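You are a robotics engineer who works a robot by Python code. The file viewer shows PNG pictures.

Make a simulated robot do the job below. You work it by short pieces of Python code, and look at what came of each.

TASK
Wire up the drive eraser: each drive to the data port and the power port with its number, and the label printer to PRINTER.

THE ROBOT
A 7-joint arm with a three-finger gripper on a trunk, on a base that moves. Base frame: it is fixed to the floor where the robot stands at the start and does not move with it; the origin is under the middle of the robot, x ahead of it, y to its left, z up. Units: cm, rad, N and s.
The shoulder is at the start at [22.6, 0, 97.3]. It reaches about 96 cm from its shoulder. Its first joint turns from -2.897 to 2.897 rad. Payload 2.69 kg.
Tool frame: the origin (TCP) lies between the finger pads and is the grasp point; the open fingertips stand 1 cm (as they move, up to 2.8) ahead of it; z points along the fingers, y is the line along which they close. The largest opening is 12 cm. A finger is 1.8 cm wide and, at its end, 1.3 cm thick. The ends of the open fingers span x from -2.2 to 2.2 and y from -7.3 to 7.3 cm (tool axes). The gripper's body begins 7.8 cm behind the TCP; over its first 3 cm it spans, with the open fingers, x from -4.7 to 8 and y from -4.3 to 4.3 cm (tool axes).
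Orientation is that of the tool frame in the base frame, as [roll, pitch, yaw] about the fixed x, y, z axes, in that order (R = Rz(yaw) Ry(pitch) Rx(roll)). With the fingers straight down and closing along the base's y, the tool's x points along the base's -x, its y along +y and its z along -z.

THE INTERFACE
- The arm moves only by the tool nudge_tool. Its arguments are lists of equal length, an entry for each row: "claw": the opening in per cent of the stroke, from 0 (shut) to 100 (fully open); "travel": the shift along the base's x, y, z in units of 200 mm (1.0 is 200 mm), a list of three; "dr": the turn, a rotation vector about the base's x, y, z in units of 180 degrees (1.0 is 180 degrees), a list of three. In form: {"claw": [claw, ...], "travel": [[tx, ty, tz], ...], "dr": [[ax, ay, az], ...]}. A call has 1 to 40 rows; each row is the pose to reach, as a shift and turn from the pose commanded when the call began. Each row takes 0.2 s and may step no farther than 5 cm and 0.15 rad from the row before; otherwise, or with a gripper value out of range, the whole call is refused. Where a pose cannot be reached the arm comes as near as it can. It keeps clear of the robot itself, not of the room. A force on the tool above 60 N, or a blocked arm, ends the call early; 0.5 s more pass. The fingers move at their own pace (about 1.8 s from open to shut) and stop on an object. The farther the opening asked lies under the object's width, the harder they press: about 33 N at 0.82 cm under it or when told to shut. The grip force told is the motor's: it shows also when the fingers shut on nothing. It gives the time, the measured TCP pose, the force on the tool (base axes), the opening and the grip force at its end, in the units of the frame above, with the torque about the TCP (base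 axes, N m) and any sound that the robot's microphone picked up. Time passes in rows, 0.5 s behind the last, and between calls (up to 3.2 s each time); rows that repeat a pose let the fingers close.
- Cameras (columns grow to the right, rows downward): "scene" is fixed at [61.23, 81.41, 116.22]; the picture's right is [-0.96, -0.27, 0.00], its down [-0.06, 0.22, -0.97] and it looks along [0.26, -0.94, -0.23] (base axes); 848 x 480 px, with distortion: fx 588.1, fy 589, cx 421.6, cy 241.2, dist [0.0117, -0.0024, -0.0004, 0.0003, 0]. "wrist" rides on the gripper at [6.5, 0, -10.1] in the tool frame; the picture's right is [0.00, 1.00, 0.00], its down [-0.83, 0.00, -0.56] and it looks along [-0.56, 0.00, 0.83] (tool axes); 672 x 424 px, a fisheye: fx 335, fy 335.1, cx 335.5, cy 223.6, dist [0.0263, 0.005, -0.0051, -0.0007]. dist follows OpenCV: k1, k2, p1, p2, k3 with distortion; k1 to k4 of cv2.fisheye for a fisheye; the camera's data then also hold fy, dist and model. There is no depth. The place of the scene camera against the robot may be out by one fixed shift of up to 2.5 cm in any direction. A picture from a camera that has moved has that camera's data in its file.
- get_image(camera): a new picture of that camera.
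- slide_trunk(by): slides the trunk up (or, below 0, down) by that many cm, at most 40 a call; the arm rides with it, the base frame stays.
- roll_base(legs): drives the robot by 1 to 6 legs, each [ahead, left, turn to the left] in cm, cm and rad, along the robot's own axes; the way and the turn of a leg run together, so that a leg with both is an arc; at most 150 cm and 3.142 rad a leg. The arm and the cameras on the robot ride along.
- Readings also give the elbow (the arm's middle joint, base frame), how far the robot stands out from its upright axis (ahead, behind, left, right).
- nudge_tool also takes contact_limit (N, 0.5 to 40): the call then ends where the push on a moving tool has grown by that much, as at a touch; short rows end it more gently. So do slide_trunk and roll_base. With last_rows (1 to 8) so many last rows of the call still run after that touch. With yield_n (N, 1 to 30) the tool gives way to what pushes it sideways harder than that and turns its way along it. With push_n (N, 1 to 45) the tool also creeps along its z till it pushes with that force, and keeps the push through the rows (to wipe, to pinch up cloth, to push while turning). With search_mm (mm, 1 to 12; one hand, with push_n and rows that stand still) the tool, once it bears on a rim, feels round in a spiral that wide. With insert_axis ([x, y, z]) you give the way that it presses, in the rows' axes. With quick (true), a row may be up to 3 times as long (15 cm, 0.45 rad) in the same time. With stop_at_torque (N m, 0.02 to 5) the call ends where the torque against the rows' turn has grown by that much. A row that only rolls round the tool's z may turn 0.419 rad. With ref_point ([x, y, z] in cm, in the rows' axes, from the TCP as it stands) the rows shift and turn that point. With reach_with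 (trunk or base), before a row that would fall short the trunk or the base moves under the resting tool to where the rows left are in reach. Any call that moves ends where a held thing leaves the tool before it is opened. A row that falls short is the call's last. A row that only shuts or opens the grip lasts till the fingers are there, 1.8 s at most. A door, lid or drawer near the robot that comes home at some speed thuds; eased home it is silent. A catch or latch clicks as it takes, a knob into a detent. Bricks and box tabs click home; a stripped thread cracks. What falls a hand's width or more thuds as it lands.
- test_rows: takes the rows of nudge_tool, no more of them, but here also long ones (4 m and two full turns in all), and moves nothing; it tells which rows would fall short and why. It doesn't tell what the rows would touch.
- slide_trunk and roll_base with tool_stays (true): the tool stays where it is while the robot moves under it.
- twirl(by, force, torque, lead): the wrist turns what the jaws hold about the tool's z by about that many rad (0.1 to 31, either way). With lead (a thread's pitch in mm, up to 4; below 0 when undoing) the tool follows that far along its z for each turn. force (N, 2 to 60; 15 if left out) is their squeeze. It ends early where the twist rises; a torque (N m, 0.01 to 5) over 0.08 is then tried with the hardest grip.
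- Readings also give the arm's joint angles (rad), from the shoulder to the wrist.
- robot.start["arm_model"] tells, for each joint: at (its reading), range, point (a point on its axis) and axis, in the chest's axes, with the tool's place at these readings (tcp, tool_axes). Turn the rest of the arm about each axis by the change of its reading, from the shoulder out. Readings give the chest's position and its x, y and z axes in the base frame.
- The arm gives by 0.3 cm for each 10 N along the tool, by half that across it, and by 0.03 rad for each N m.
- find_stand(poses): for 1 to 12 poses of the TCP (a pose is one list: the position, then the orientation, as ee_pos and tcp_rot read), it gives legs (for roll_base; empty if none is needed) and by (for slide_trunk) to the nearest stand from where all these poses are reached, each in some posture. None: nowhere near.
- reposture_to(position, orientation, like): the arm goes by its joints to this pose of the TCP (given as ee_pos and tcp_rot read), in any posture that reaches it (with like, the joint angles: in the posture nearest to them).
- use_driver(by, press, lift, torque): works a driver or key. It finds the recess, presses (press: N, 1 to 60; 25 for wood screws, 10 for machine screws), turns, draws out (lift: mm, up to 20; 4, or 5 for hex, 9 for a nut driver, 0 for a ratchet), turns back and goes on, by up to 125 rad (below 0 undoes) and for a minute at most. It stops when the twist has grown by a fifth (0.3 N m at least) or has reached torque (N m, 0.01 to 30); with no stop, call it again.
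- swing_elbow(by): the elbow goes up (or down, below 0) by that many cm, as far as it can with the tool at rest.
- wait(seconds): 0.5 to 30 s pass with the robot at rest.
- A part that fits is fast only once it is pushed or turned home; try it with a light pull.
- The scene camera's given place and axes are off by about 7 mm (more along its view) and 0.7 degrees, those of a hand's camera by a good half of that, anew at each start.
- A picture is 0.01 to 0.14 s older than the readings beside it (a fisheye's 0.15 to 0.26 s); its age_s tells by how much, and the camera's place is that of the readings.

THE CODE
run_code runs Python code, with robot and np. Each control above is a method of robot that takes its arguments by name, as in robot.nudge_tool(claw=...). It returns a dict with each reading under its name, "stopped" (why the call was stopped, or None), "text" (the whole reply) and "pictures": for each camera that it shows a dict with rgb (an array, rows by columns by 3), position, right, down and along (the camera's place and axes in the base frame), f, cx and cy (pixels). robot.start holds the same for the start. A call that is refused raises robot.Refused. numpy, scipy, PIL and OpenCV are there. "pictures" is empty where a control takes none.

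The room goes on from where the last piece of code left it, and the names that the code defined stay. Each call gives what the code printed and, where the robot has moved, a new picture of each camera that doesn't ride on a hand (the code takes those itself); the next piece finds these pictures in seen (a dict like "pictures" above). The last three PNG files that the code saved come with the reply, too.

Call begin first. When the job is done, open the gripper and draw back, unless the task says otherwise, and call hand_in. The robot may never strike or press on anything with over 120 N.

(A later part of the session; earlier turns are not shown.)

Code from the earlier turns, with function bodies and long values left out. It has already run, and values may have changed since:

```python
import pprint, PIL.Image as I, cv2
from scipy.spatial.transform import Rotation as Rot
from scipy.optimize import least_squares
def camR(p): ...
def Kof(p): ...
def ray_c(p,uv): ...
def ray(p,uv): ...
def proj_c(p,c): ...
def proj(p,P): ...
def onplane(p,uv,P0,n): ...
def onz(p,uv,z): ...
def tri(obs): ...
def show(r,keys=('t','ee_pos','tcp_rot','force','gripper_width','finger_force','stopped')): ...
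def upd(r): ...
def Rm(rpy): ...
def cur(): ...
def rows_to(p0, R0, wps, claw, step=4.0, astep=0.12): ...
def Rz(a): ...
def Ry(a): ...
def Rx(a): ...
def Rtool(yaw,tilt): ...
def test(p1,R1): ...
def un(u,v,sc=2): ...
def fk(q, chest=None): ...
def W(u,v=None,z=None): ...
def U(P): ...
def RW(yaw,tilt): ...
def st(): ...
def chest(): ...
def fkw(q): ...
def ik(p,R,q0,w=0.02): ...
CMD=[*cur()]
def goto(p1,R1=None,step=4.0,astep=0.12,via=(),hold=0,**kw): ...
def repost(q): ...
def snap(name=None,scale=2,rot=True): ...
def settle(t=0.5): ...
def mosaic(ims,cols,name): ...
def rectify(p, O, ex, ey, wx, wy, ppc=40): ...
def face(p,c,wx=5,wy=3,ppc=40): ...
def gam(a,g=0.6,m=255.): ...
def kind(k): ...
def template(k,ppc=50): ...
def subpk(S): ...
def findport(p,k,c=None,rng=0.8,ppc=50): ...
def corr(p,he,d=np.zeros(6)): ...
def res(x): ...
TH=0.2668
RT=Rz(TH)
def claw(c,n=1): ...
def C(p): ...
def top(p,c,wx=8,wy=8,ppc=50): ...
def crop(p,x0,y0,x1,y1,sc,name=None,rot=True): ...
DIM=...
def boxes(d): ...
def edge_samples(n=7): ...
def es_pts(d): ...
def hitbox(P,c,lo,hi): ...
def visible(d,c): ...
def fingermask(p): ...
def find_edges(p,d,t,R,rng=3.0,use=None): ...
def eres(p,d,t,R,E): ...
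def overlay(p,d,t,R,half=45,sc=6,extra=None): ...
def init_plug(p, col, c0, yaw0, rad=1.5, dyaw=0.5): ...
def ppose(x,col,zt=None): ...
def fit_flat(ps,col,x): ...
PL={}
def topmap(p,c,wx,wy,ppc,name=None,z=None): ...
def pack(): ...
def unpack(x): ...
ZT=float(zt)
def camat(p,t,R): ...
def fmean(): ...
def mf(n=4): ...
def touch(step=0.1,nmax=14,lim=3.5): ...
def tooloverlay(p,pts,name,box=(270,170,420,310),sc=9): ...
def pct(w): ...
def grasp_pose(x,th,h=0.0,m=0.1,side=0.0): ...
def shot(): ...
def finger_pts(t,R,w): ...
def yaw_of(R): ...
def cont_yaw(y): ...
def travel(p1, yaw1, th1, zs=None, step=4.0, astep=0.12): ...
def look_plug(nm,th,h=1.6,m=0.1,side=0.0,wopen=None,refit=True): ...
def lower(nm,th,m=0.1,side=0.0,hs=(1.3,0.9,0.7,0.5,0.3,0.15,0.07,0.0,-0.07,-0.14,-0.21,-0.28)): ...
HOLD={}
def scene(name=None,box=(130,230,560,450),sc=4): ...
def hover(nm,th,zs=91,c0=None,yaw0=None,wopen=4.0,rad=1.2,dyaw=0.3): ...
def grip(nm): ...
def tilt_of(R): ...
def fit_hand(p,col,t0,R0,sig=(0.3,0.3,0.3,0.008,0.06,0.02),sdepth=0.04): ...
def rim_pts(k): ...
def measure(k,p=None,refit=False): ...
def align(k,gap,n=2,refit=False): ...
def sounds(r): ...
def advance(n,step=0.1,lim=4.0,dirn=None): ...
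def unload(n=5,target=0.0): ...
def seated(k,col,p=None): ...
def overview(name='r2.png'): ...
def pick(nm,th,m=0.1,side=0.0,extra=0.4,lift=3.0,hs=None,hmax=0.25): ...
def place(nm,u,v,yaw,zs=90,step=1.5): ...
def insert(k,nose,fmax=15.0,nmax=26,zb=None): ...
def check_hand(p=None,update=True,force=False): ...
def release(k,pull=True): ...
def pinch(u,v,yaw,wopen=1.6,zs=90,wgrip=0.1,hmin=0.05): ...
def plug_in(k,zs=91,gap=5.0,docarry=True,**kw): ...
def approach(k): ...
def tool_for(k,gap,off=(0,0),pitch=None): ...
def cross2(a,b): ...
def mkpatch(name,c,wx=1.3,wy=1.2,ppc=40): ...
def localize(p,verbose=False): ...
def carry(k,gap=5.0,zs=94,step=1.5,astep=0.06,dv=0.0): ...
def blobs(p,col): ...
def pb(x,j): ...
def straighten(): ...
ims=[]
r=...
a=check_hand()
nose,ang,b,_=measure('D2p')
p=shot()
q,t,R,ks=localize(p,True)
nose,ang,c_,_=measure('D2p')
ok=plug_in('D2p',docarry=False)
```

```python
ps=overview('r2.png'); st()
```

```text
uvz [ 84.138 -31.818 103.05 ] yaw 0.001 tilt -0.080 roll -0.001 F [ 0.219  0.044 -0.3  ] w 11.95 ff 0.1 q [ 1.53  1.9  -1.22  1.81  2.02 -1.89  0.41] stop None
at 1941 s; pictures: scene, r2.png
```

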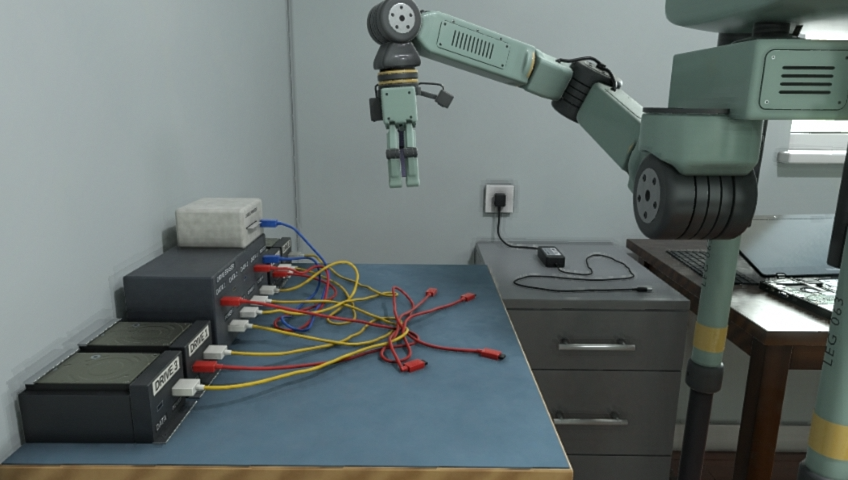

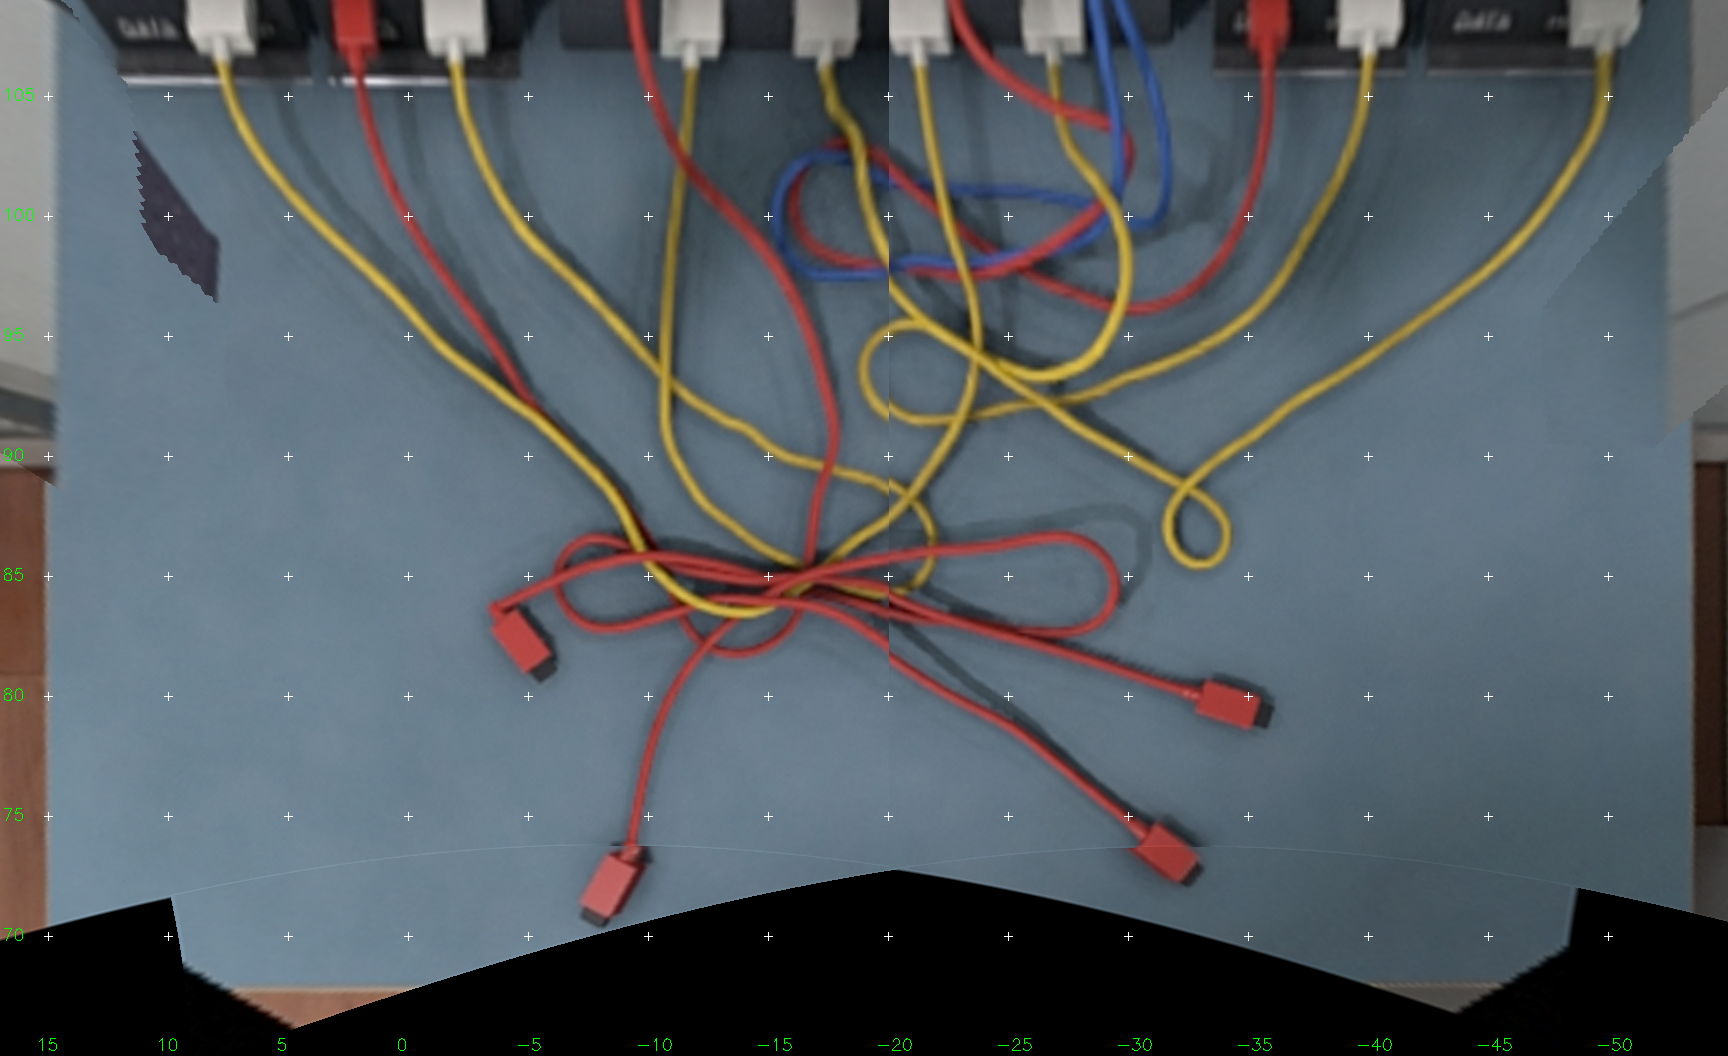

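```python
im=hover('Rb1',0.0,zs=95,c0=(82,-4.8),yaw0=3.7,wopen=4,rad=0.8,dyaw=0.25)
goto(*grasp_pose(PL['Rb1'][1],0.0,1.8,-1.5)); p,im2=look_plug('Rb1',0.0,m=-1.5,wopen=1.7)
mosaic([im,im2],2,'r1.png'); st()
```

```text
Rb1 guess [80.987 -5.433  3.7  ] init [81.153 -5.376  3.81 ] 0.76 fit [81.146 -5.34   3.793] res 0.29 n 44
Rb1 was [81.146 -5.34   3.793] now [81.191 -5.371  3.806] res 0.13 n 38
uvz [83.173 -3.792 86.6  ] yaw -2.491 tilt 0.001 roll 0.001 F [ 0.5   -0.448 -0.1  ] w 4.02 ff 0.0 q [ 1.02  1.66 -1.41  2.29  1.75 -1.64 -2.5 ] stop None
Rb1 was [81.191 -5.371  3.806] now [81.165 -5.399  3.809] res 0.20 n 34
uvz [81.888 -4.737 86.72 ] yaw -2.475 tilt -0.000 roll 0.001 F [ 0.061 -0.535 -0.4  ] w 4.02 ff 0.0 q [ 1.07  1.65 -1.4   2.33  1.75 -1.64 -2.52] stop None
at 1953 s; pictures: scene, r1.png
```

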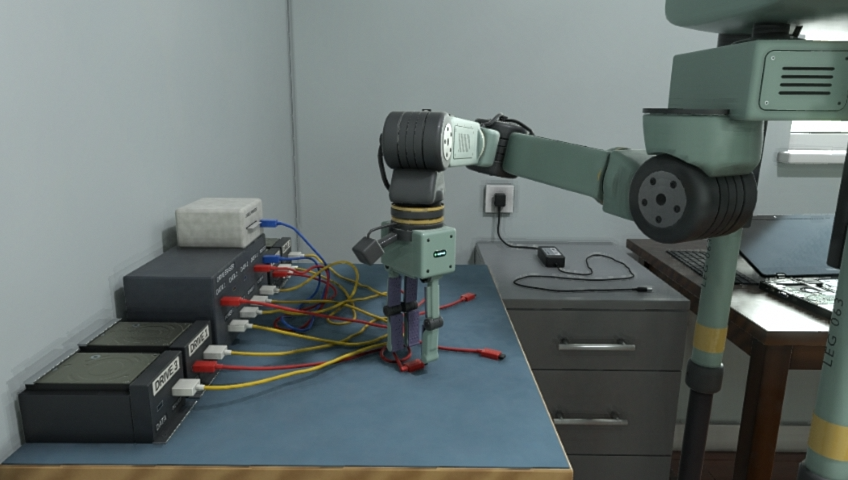

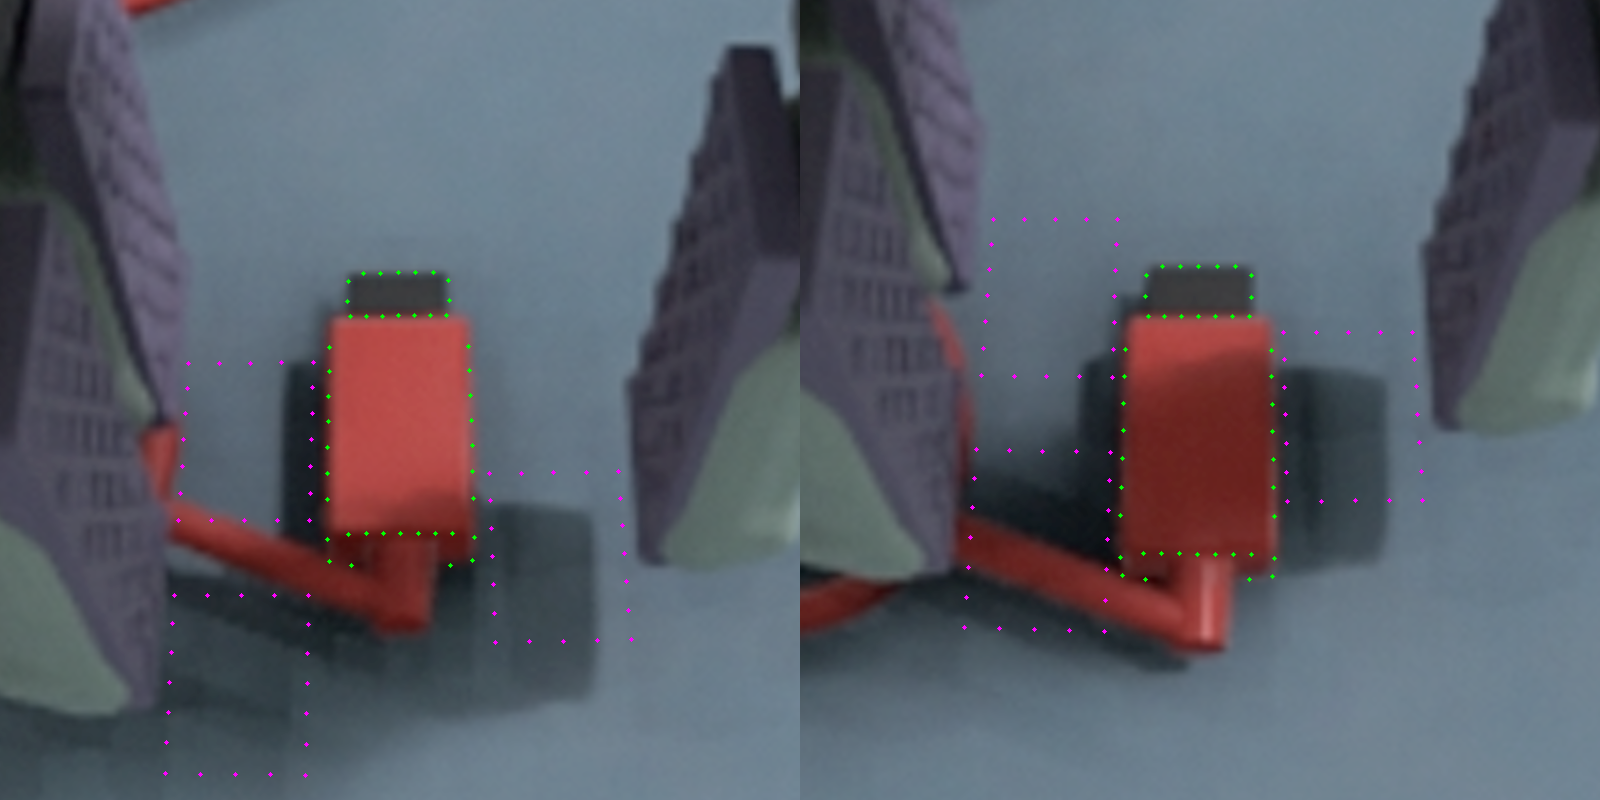

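```python
x=PL['Rb1'][1].copy(); claw(pct(1.7))
h,f=lower('Rb1',0.0,m=-2.35,hs=(1.3,0.9,0.7,0.5,0.3,0.15,0.07,0.0,-0.07))
p,a=look_plug('Rb1',0.0,m=-2.35,wopen=1.7,refit=False)
print(h,f)
if h<=0.16:
    goto(CMD[0]+[0,0,f/40+0.08]); claw(pct(1.15),3); st()
    p,b=look_plug('Rb1',0.0,m=-2.35,wopen=1.4,refit=False)
    mosaic([a,b],2,'r1.png')
else: I.fromarray(a).save('r1.png')
```

```text
no touch
-0.07 0
uvz [81.278 -5.338 84.93 ] yaw -2.475 tilt -0.000 roll 0.002 F [0.457 0.912 0.   ] w 1.44 ff 9.1 q [ 1.09  1.64 -1.43  2.37  1.72 -1.62 -2.52] stop None
at 1971 s; pictures: scene, r1.png
```

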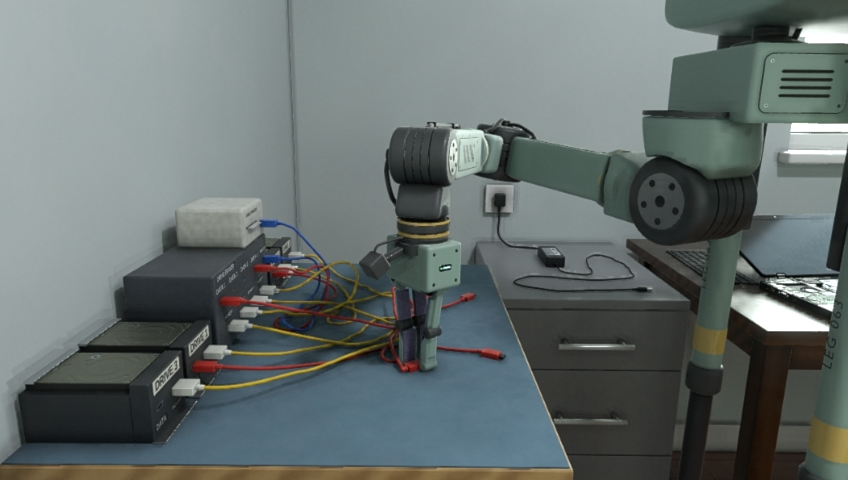

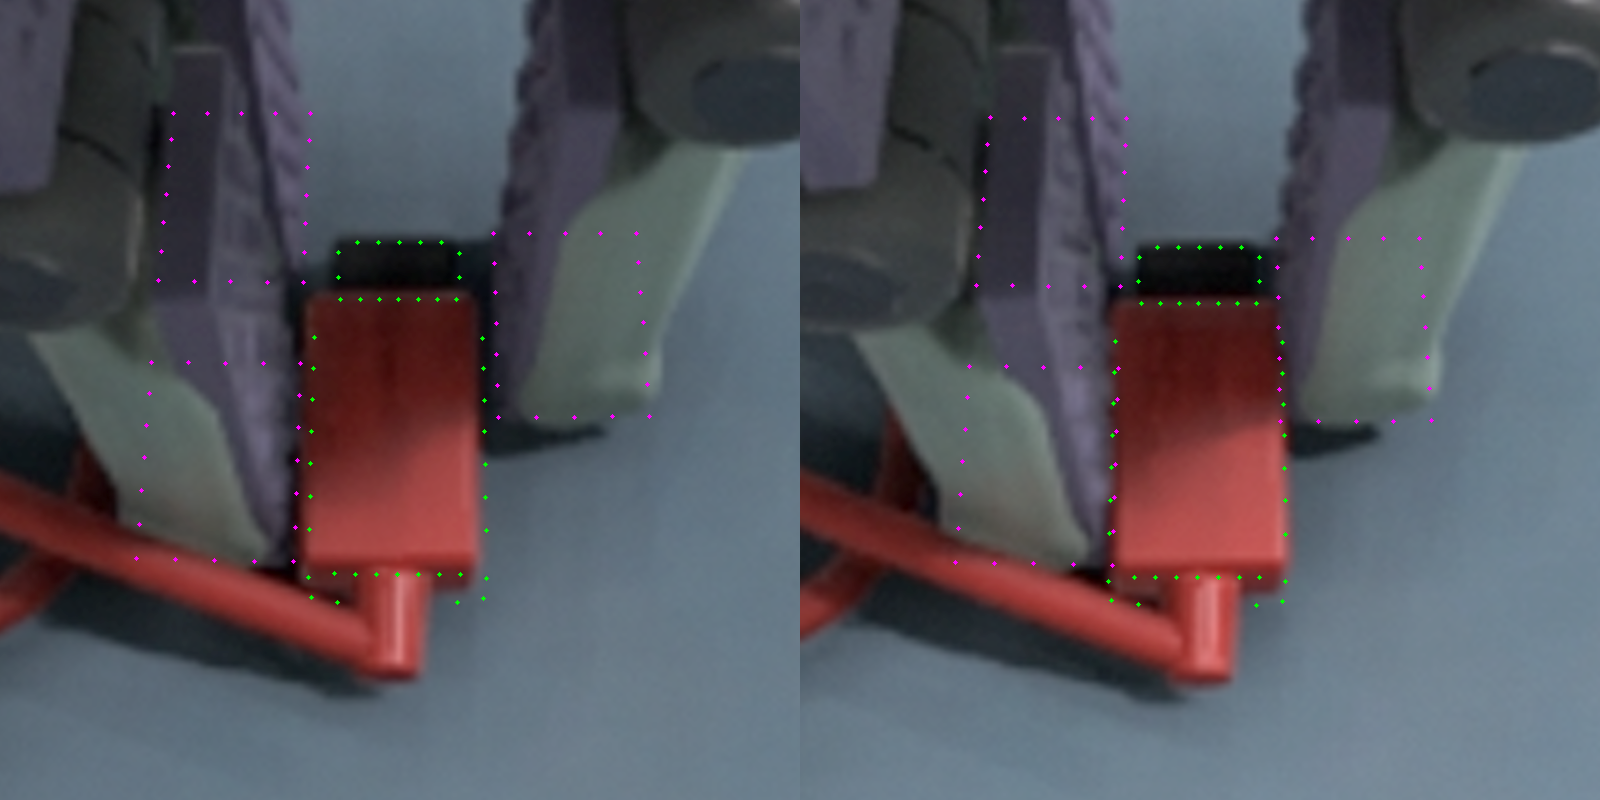

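```python
x=PL['Rb1'][1].copy(); d0=np.array([np.cos(x[2]),np.sin(x[2])]); piv=x[:2]-3.2*d0
z0=CMD[0][2]; goto(CMD[0]+[0,0,0.25],step=0.2)
n=8
for i in range(1,n+1):
    y=x[2]+(1.85-x[2])*i/n; pv=piv+2.0*i/n*np.array([np.cos(1.94),np.sin(1.94)])
    xn=np.r_[pv+3.2*np.array([np.cos(y),np.sin(y)]),y]
    p1,R1=grasp_pose(xn,0.0,0,-2.35); p1[2]=z0+0.25
    r=goto(p1,R1,step=0.5,astep=0.06)
    if r['stopped']: break
print(mf()); st(); PL['Rb1']=('r',xn)
p,a=look_plug('Rb1',0.0,m=-2.35,wopen=1.4,refit=False)
goto(CMD[0]-[0,0,0.2]); print(mf()); claw(pct(2.2),2); goto(CMD[0]+[0,0,2.2],step=0.7)
b=hover('Rb1',0.11,zs=87.2,wopen=4,rad=0.8,dyaw=0.4)
mosaic([a,b],2,'r1.png')
```

```text
[0.062 0.076 0.16 ]
uvz [81.958  1.588 85.13 ] yaw 1.856 tilt -0.002 roll 0.002 F [-0.097 -1.114 -0.6  ] w 1.44 ff 9.0 q [ 0.88  1.81 -1.52  2.29  1.78 -1.46 -0.43] stop None
[-0.215 -0.066  0.28 ]
Rb1 guess [82.076  1.522  1.85 ] init [82.056  1.53   1.89 ] 0.91 fit [82.06   1.456  1.88 ] res 0.23 n 28
Rb1 was [82.06   1.456  1.88 ] now [82.055  1.596  1.9  ] res 0.42 n 24
uvz [82.943 -0.993 86.87 ] yaw 1.880 tilt 0.103 roll 0.001 F [ 0.999 -0.895  0.   ] w 3.95 ff 0.2 q [ 1.01  1.74 -1.45  2.27  1.84 -1.47 -0.6 ] stop None
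at 1991 s; pictures: scene, r1.png
```

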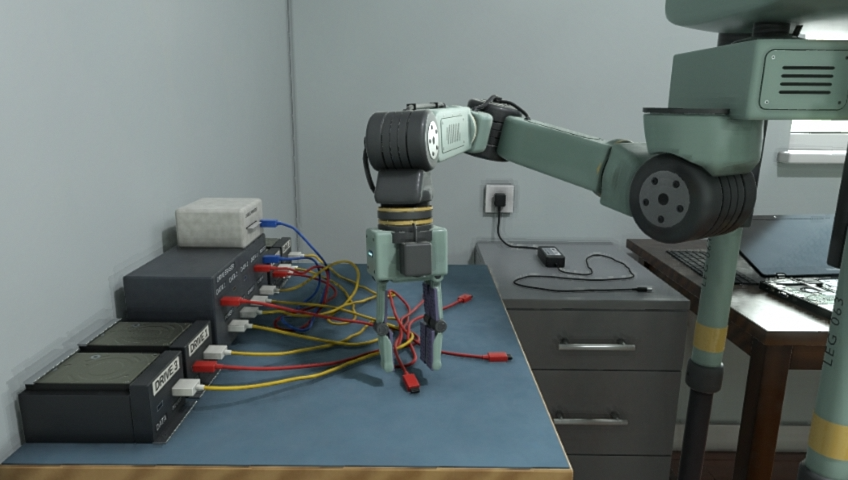

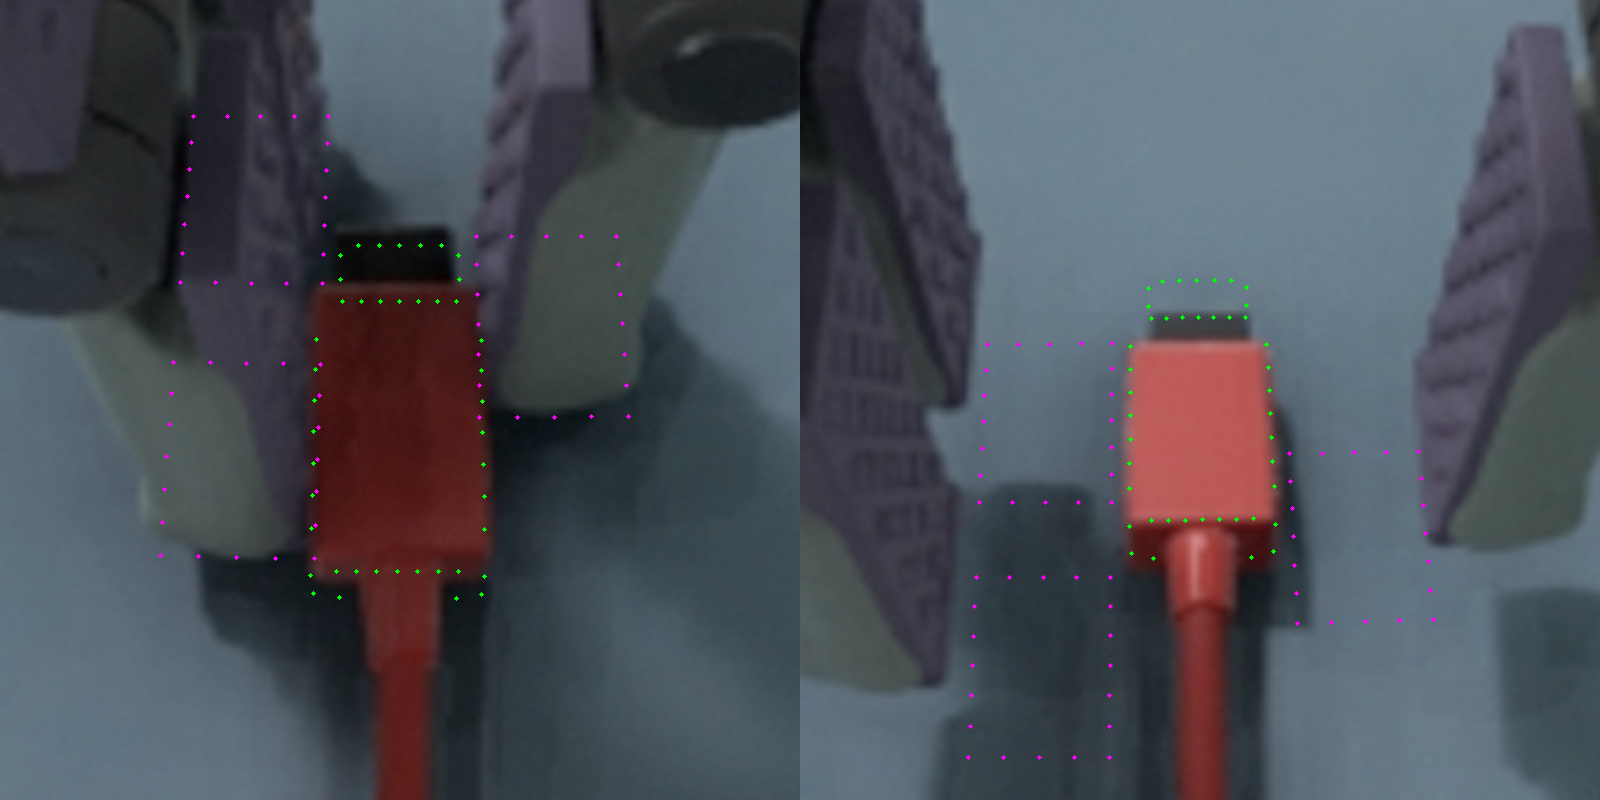

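```python
claw(pct(8)); travel(W(84,0,88),0.33,0.35,zs=89); p=shot(); st()
uv=proj(p['world'],W(83.5,-3,83)[None])[0]
crop(p,int(uv[0]-170),int(uv[1]-100),int(uv[0]+170),int(uv[1]+100),4.5,'r1.png'); scene('r2.png',box=(330,270,520,410),sc=7)
```

```text
uvz [83.982 -0.074 88.08 ] yaw 0.332 tilt 0.351 roll 0.001 F [-0.377  0.518 -0.8  ] w 7.96 ff 0.1 q [ 1.08  1.88 -1.44  2.49  1.53 -1.25  1.16] stop None
at 1997 s; pictures: scene, r1.png, r2.png
```

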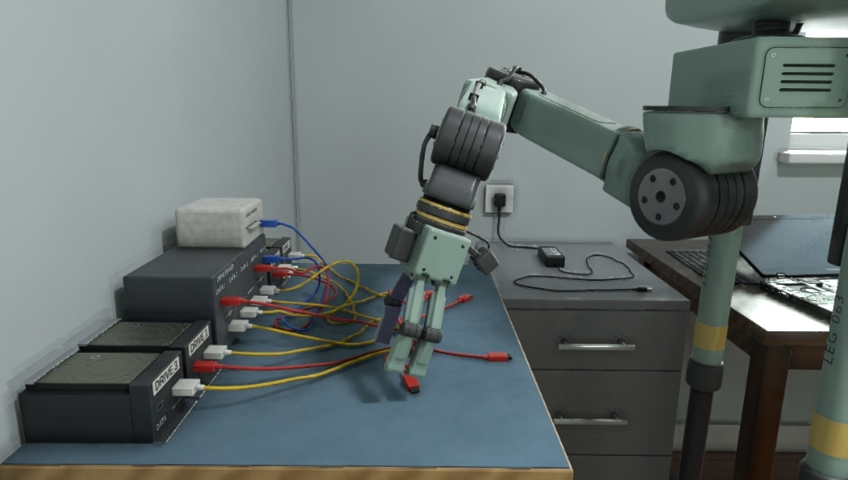

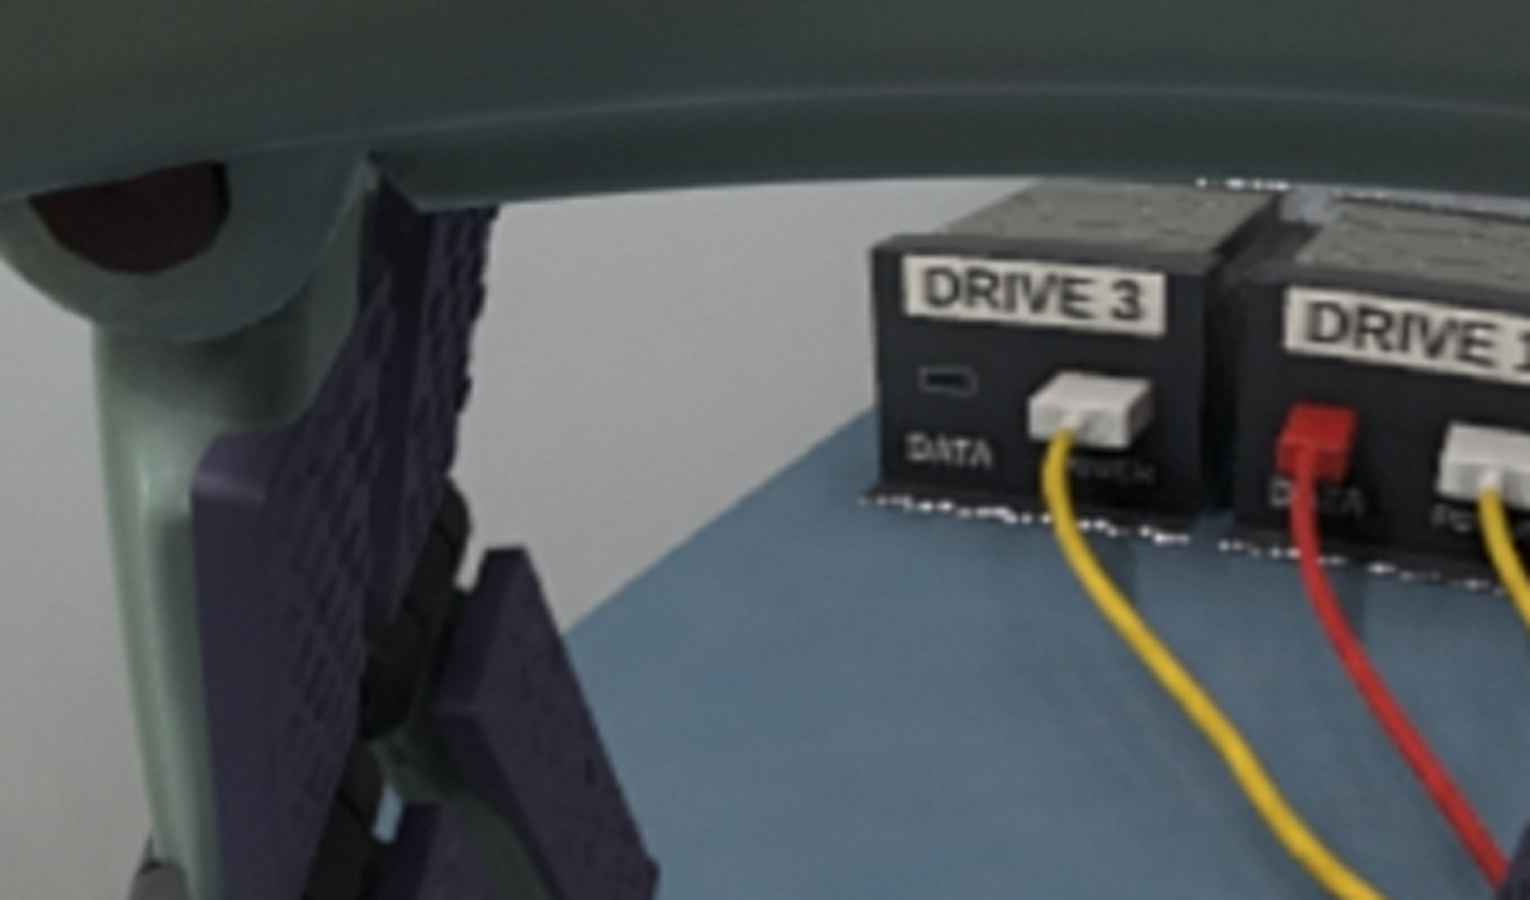

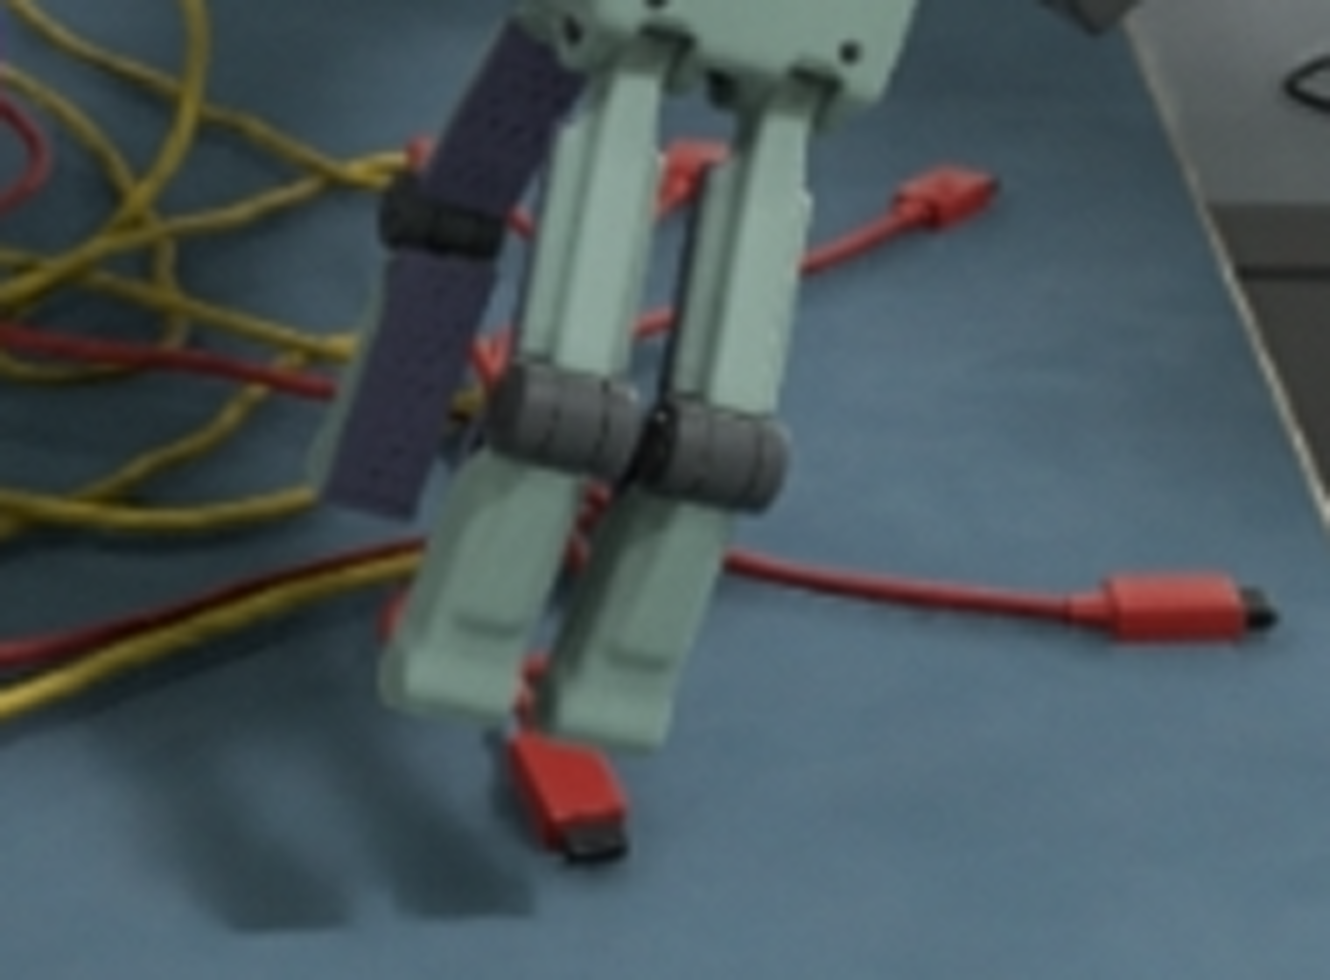

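```python
goto(W(82,-1,88),RW(0.33,0.35)); p=shot(); pside=p
uv=proj(p['world'],W(83,-2,83)[None])[0]; print(uv)
x,y=672-uv[0],424-uv[1]
crop(p,int(x-170),int(y-100),int(x+170),int(y+100),4.5,'r1.png');
```

```text
[307.859 136.847]
at 1998 s; pictures: scene, r1.png
```

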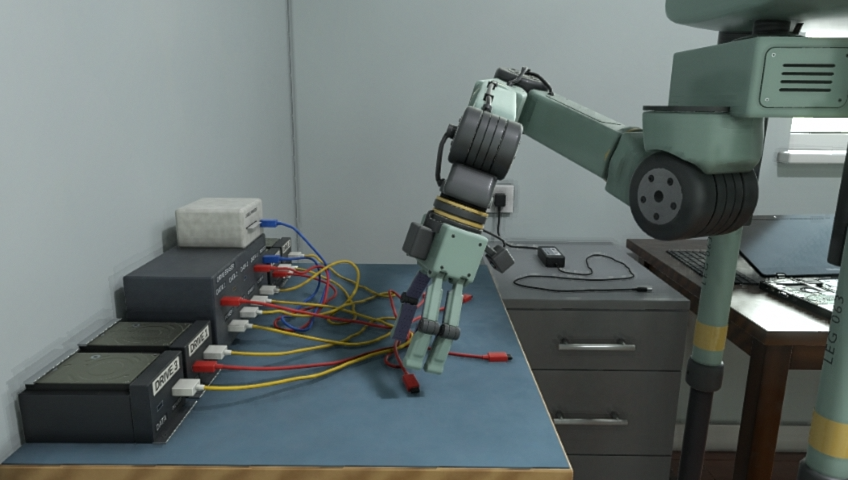

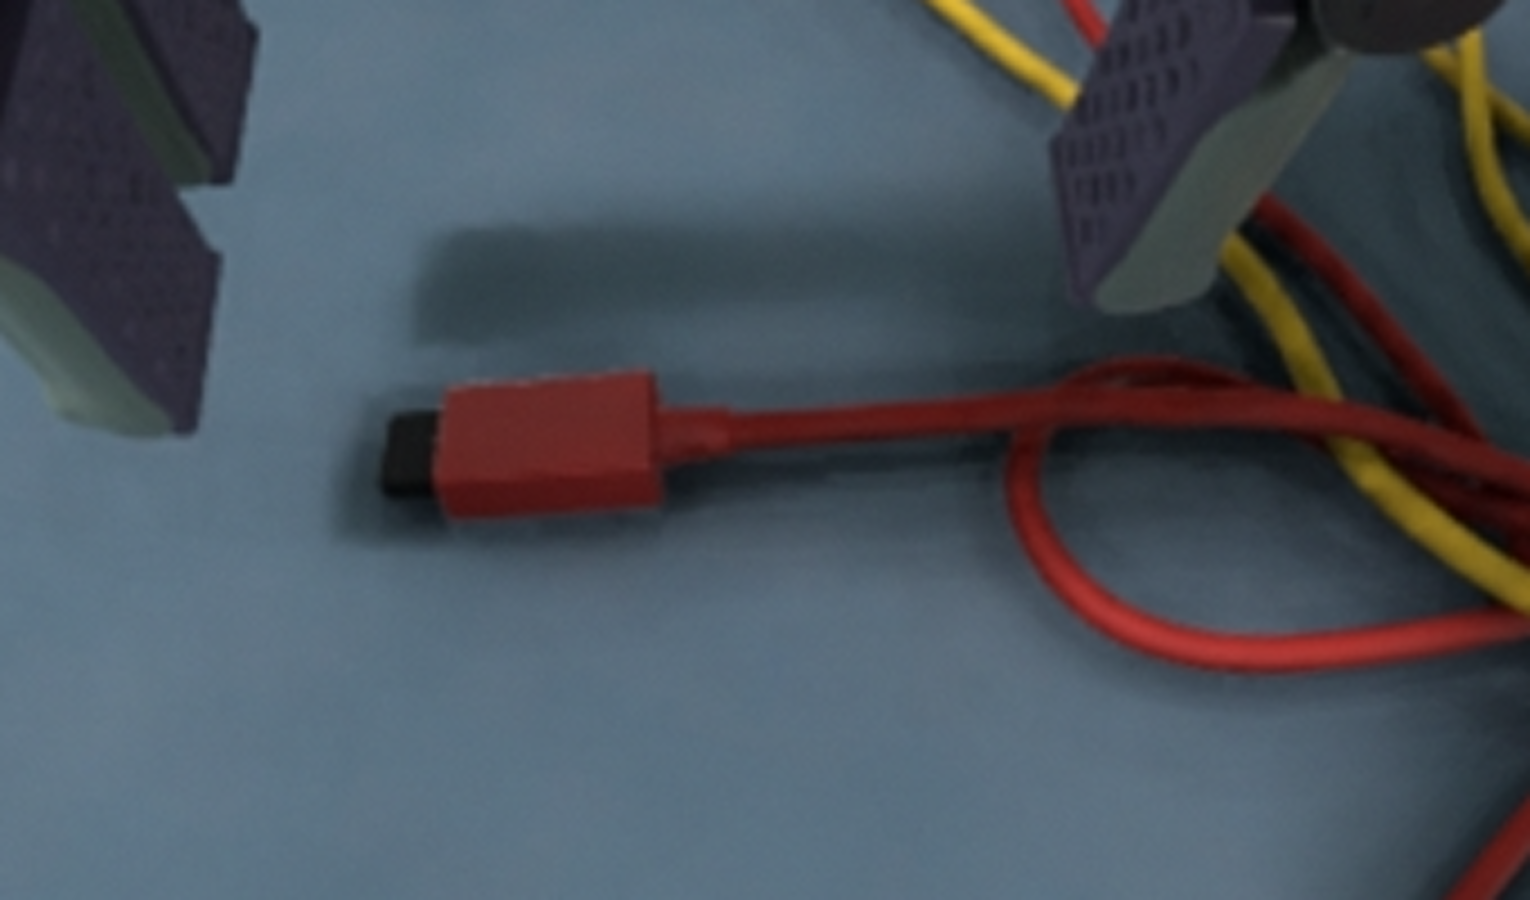

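```python
def fit6(ps,col,t0,R0,soff=0.1):
    d=DIM[col]; n=len(ps)
    def pose(x,i): return t0+x[:3]+x[6+3*i:9+3*i],R0@Rot.from_rotvec(x[3:6]).as_matrix()
    x=np.zeros(6+3*n)
    for rng in (5,4,2.5,1.5):
        Es=[find_edges(p,d,*pose(x,i),rng) for i,p in enumerate(ps)]
        r=least_squares(lambda x:np.concatenate([eres(p,d,*pose(x,i),E)/0.4 for i,(p,E) in enumerate(zip(ps,Es))]+[x[6:]/soff,x[:3]/1.0,x[3:6]/0.3]),x,loss='cauchy',f_scale=1.0); x=r.x
    m=sum(len(E) for E in Es)
    print('t',U(t0+x[:3]),'rot',x[3:6],'offs',x[6:],'res %.2f'%(np.median(abs(r.fun[:m]))*0.4),[len(E) for E in Es])
    return t0+x[:3],R0@Rot.from_rotvec(x[3:6]).as_matrix(),[overlay(p,d,*pose(x,i),half=55,sc=5) for i,p in enumerate(ps)]
x=PL['Rb1'][1].copy()
travel(W(82.5,0.3,87.5),3.45,0.3,zs=89); pA=shot()
claw(pct(4)); p1,R1=grasp_pose(x,0.0,1.8); travel(p1,x[2],0.0,zs=88.5); pB=shot()
t0,R0=ppose(x,'r'); t0=t0-R0@[0.25,0,0]; R0=R0@Ry(0.12)
t6,R6,ims=fit6([pside['world'],pA['world'],pB['world']],'r',t0,R0)
print(Rot.from_matrix(RT.T@R6).as_euler('ZYX')); mosaic(ims,2,'r1.png')
```

```text
t [82.116  1.51  82.601] rot [-0.022  0.027 -0.011] offs [ 0.109  0.005 -0.206 -0.004 -0.138  0.077 -0.067  0.061 -0.009] res 0.18 [50, 42, 38]
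[ 1.888  0.147 -0.024]
at 2014 s; pictures: scene, r1.png
```

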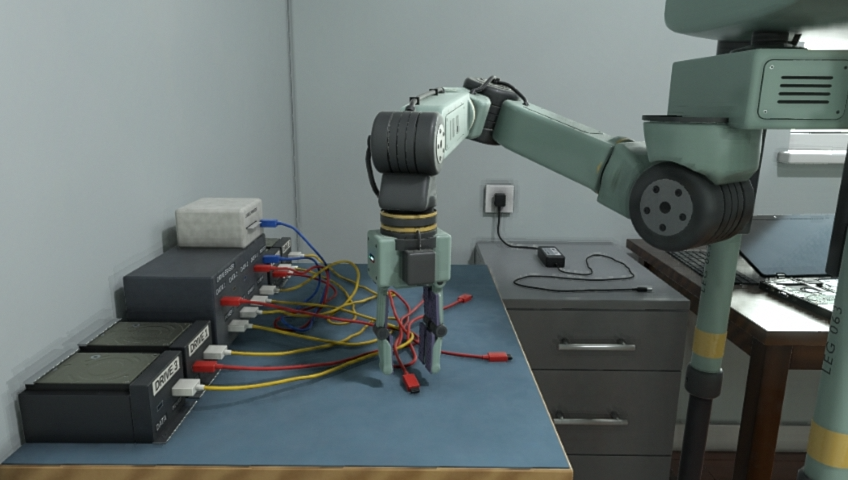

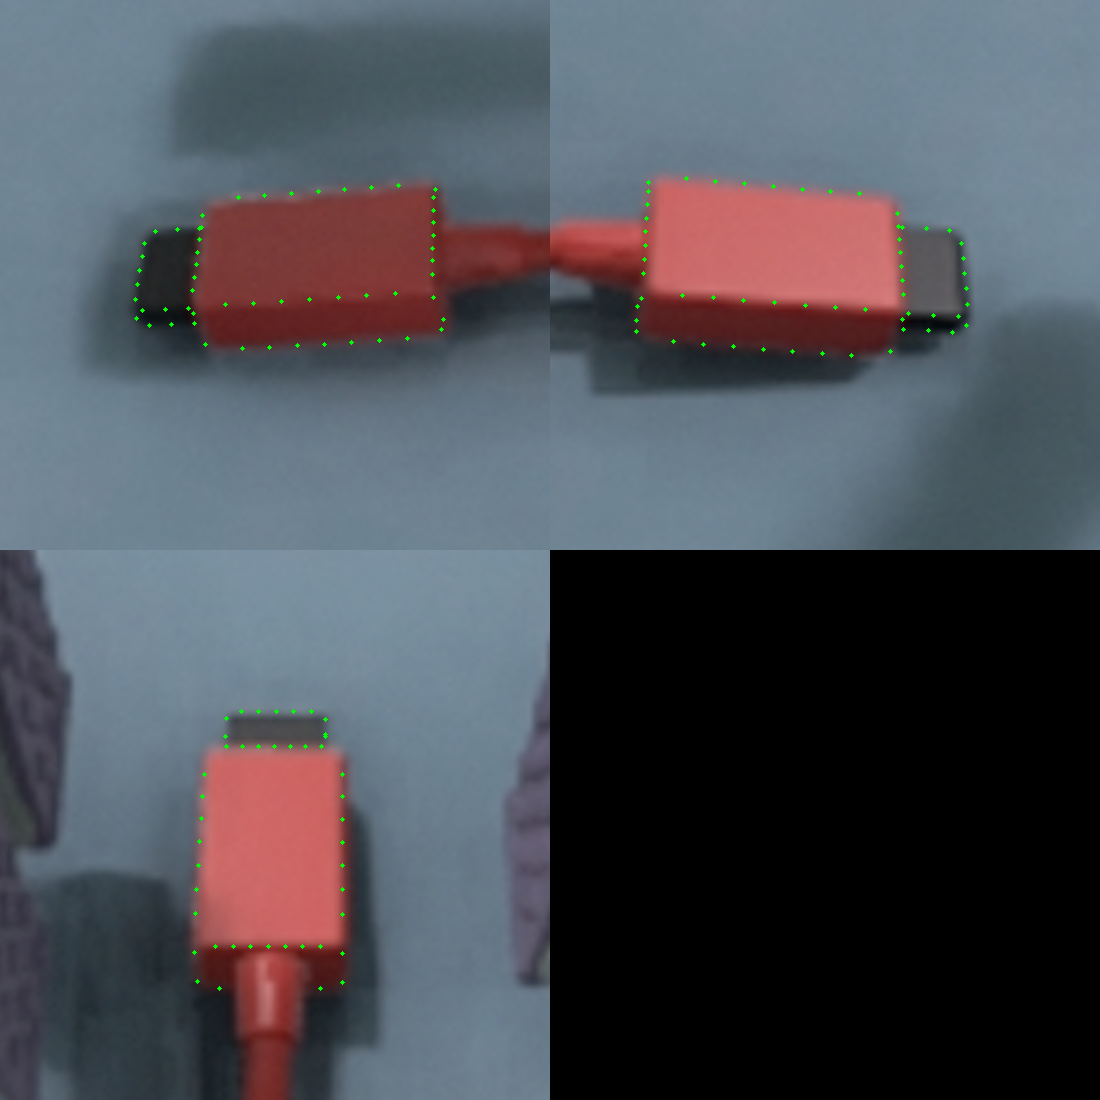

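```python
PITCH=[0.0]
def ppose(x,col,zt=None): return W(x[0],x[1],(ZT if zt is None else zt)+DIM[col]['H']/2),Rz(TH+x[2])@Ry(PITCH[0])
PITCH[0]=0.147
PL['Rb1']=('r',np.array([82.05,1.55,1.888]))
p,im=look_plug('Rb1',0.0,m=0.25)
ims=pick('Rb1',0.0,m=0.25,extra=0.4,lift=2.5); PITCH[0]=0.0
mosaic(ims,2,'r1.png'); print(Rot.from_matrix(HOLD['R']).as_rotvec())
```

```text
Rb1 was [82.05   1.55   1.888] now [81.9    1.675  1.894] res 0.16 n 18
touch at h=-0.14 [ 0.071 -0.424  3.18 ]
Rb1 was [81.9    1.675  1.894] now [81.969  1.764  1.866] res 0.15 n 21
uvz [82.833 -0.6   84.83 ] yaw 1.871 tilt -0.005 roll 0.001 F [-0.587  0.886  0.5  ] w 1.38 ff 31.3 q [ 0.94  1.84 -1.52  2.29  1.81 -1.44 -0.52] stop None
gripped [81.958  1.784  1.848] f [ 0.136 -0.11  -0.03 ] in tool [-2.601 -0.048  2.287] res 0.07 n 17
uvz [82.737 -0.76  87.41 ] yaw 1.871 tilt -0.005 roll 0.001 F [ 0.114 -0.342  0.2  ] w 1.38 ff 30.7 q [ 0.96  1.87 -1.44  2.27  1.88 -1.48 -0.54] stop None
in hand shift [-0.026 -0.003 -0.031] rot [-0.     0.167  0.009] res 0.08 n 17 edges 0.0 3.8 MOVED
[ 0.017 -2.832  0.002]
at 2039 s; pictures: scene, r1.png
```

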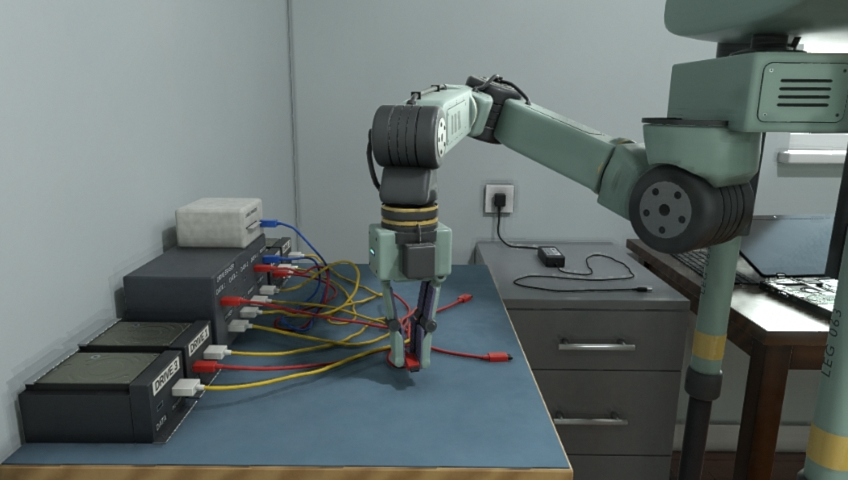

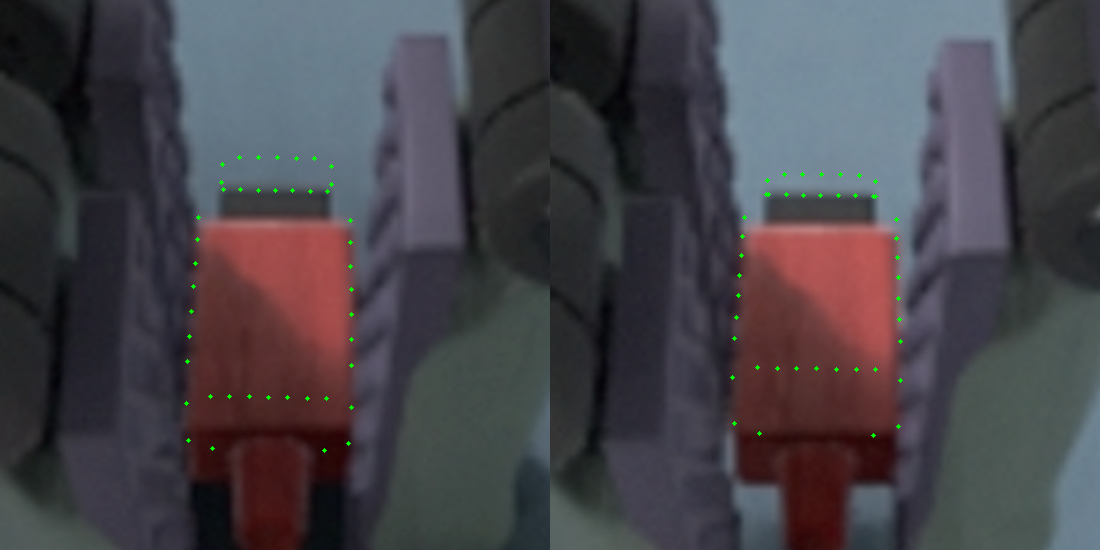

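```python
goto(CMD[0]-[0,0,2.0],step=0.7); goto(CMD[0]-[0,0,0.42],step=0.2); print(mf())
claw(pct(1.85),2); goto(CMD[0]+[0,0,0.15]); HOLD.clear()
PITCH[0]=0.147
x=np.array([81.958,1.784,1.86]); x[:2]-=0.36*np.array([np.cos(x[2]),np.sin(x[2])]); PL['Rb1']=('r',x)
p,a=look_plug('Rb1',0.0,m=0.25)
goto(*grasp_pose(PL['Rb1'][1],0.0,0.1,0.25)); p,b=look_plug('Rb1',0.0,m=0.25)
mosaic([a,b],2,'r1.png'); st()
```

```text
[ 0.359 -0.015 -0.32 ]
Rb1 was [82.061  1.439  1.86 ] now [82.038  1.497  1.909] res 0.45 n 34
Rb1 was [82.038  1.497  1.909] now [82.109  1.513  1.919] res 0.36 n 40
uvz [82.874 -0.901 84.8  ] yaw 1.905 tilt -0.003 roll 0.002 F [ 0.763  0.517 -0.5  ] w 1.79 ff 0.1 q [ 0.95  1.85 -1.51  2.28  1.82 -1.44 -0.57] stop None
at 2044 s; pictures: scene, r1.png
```

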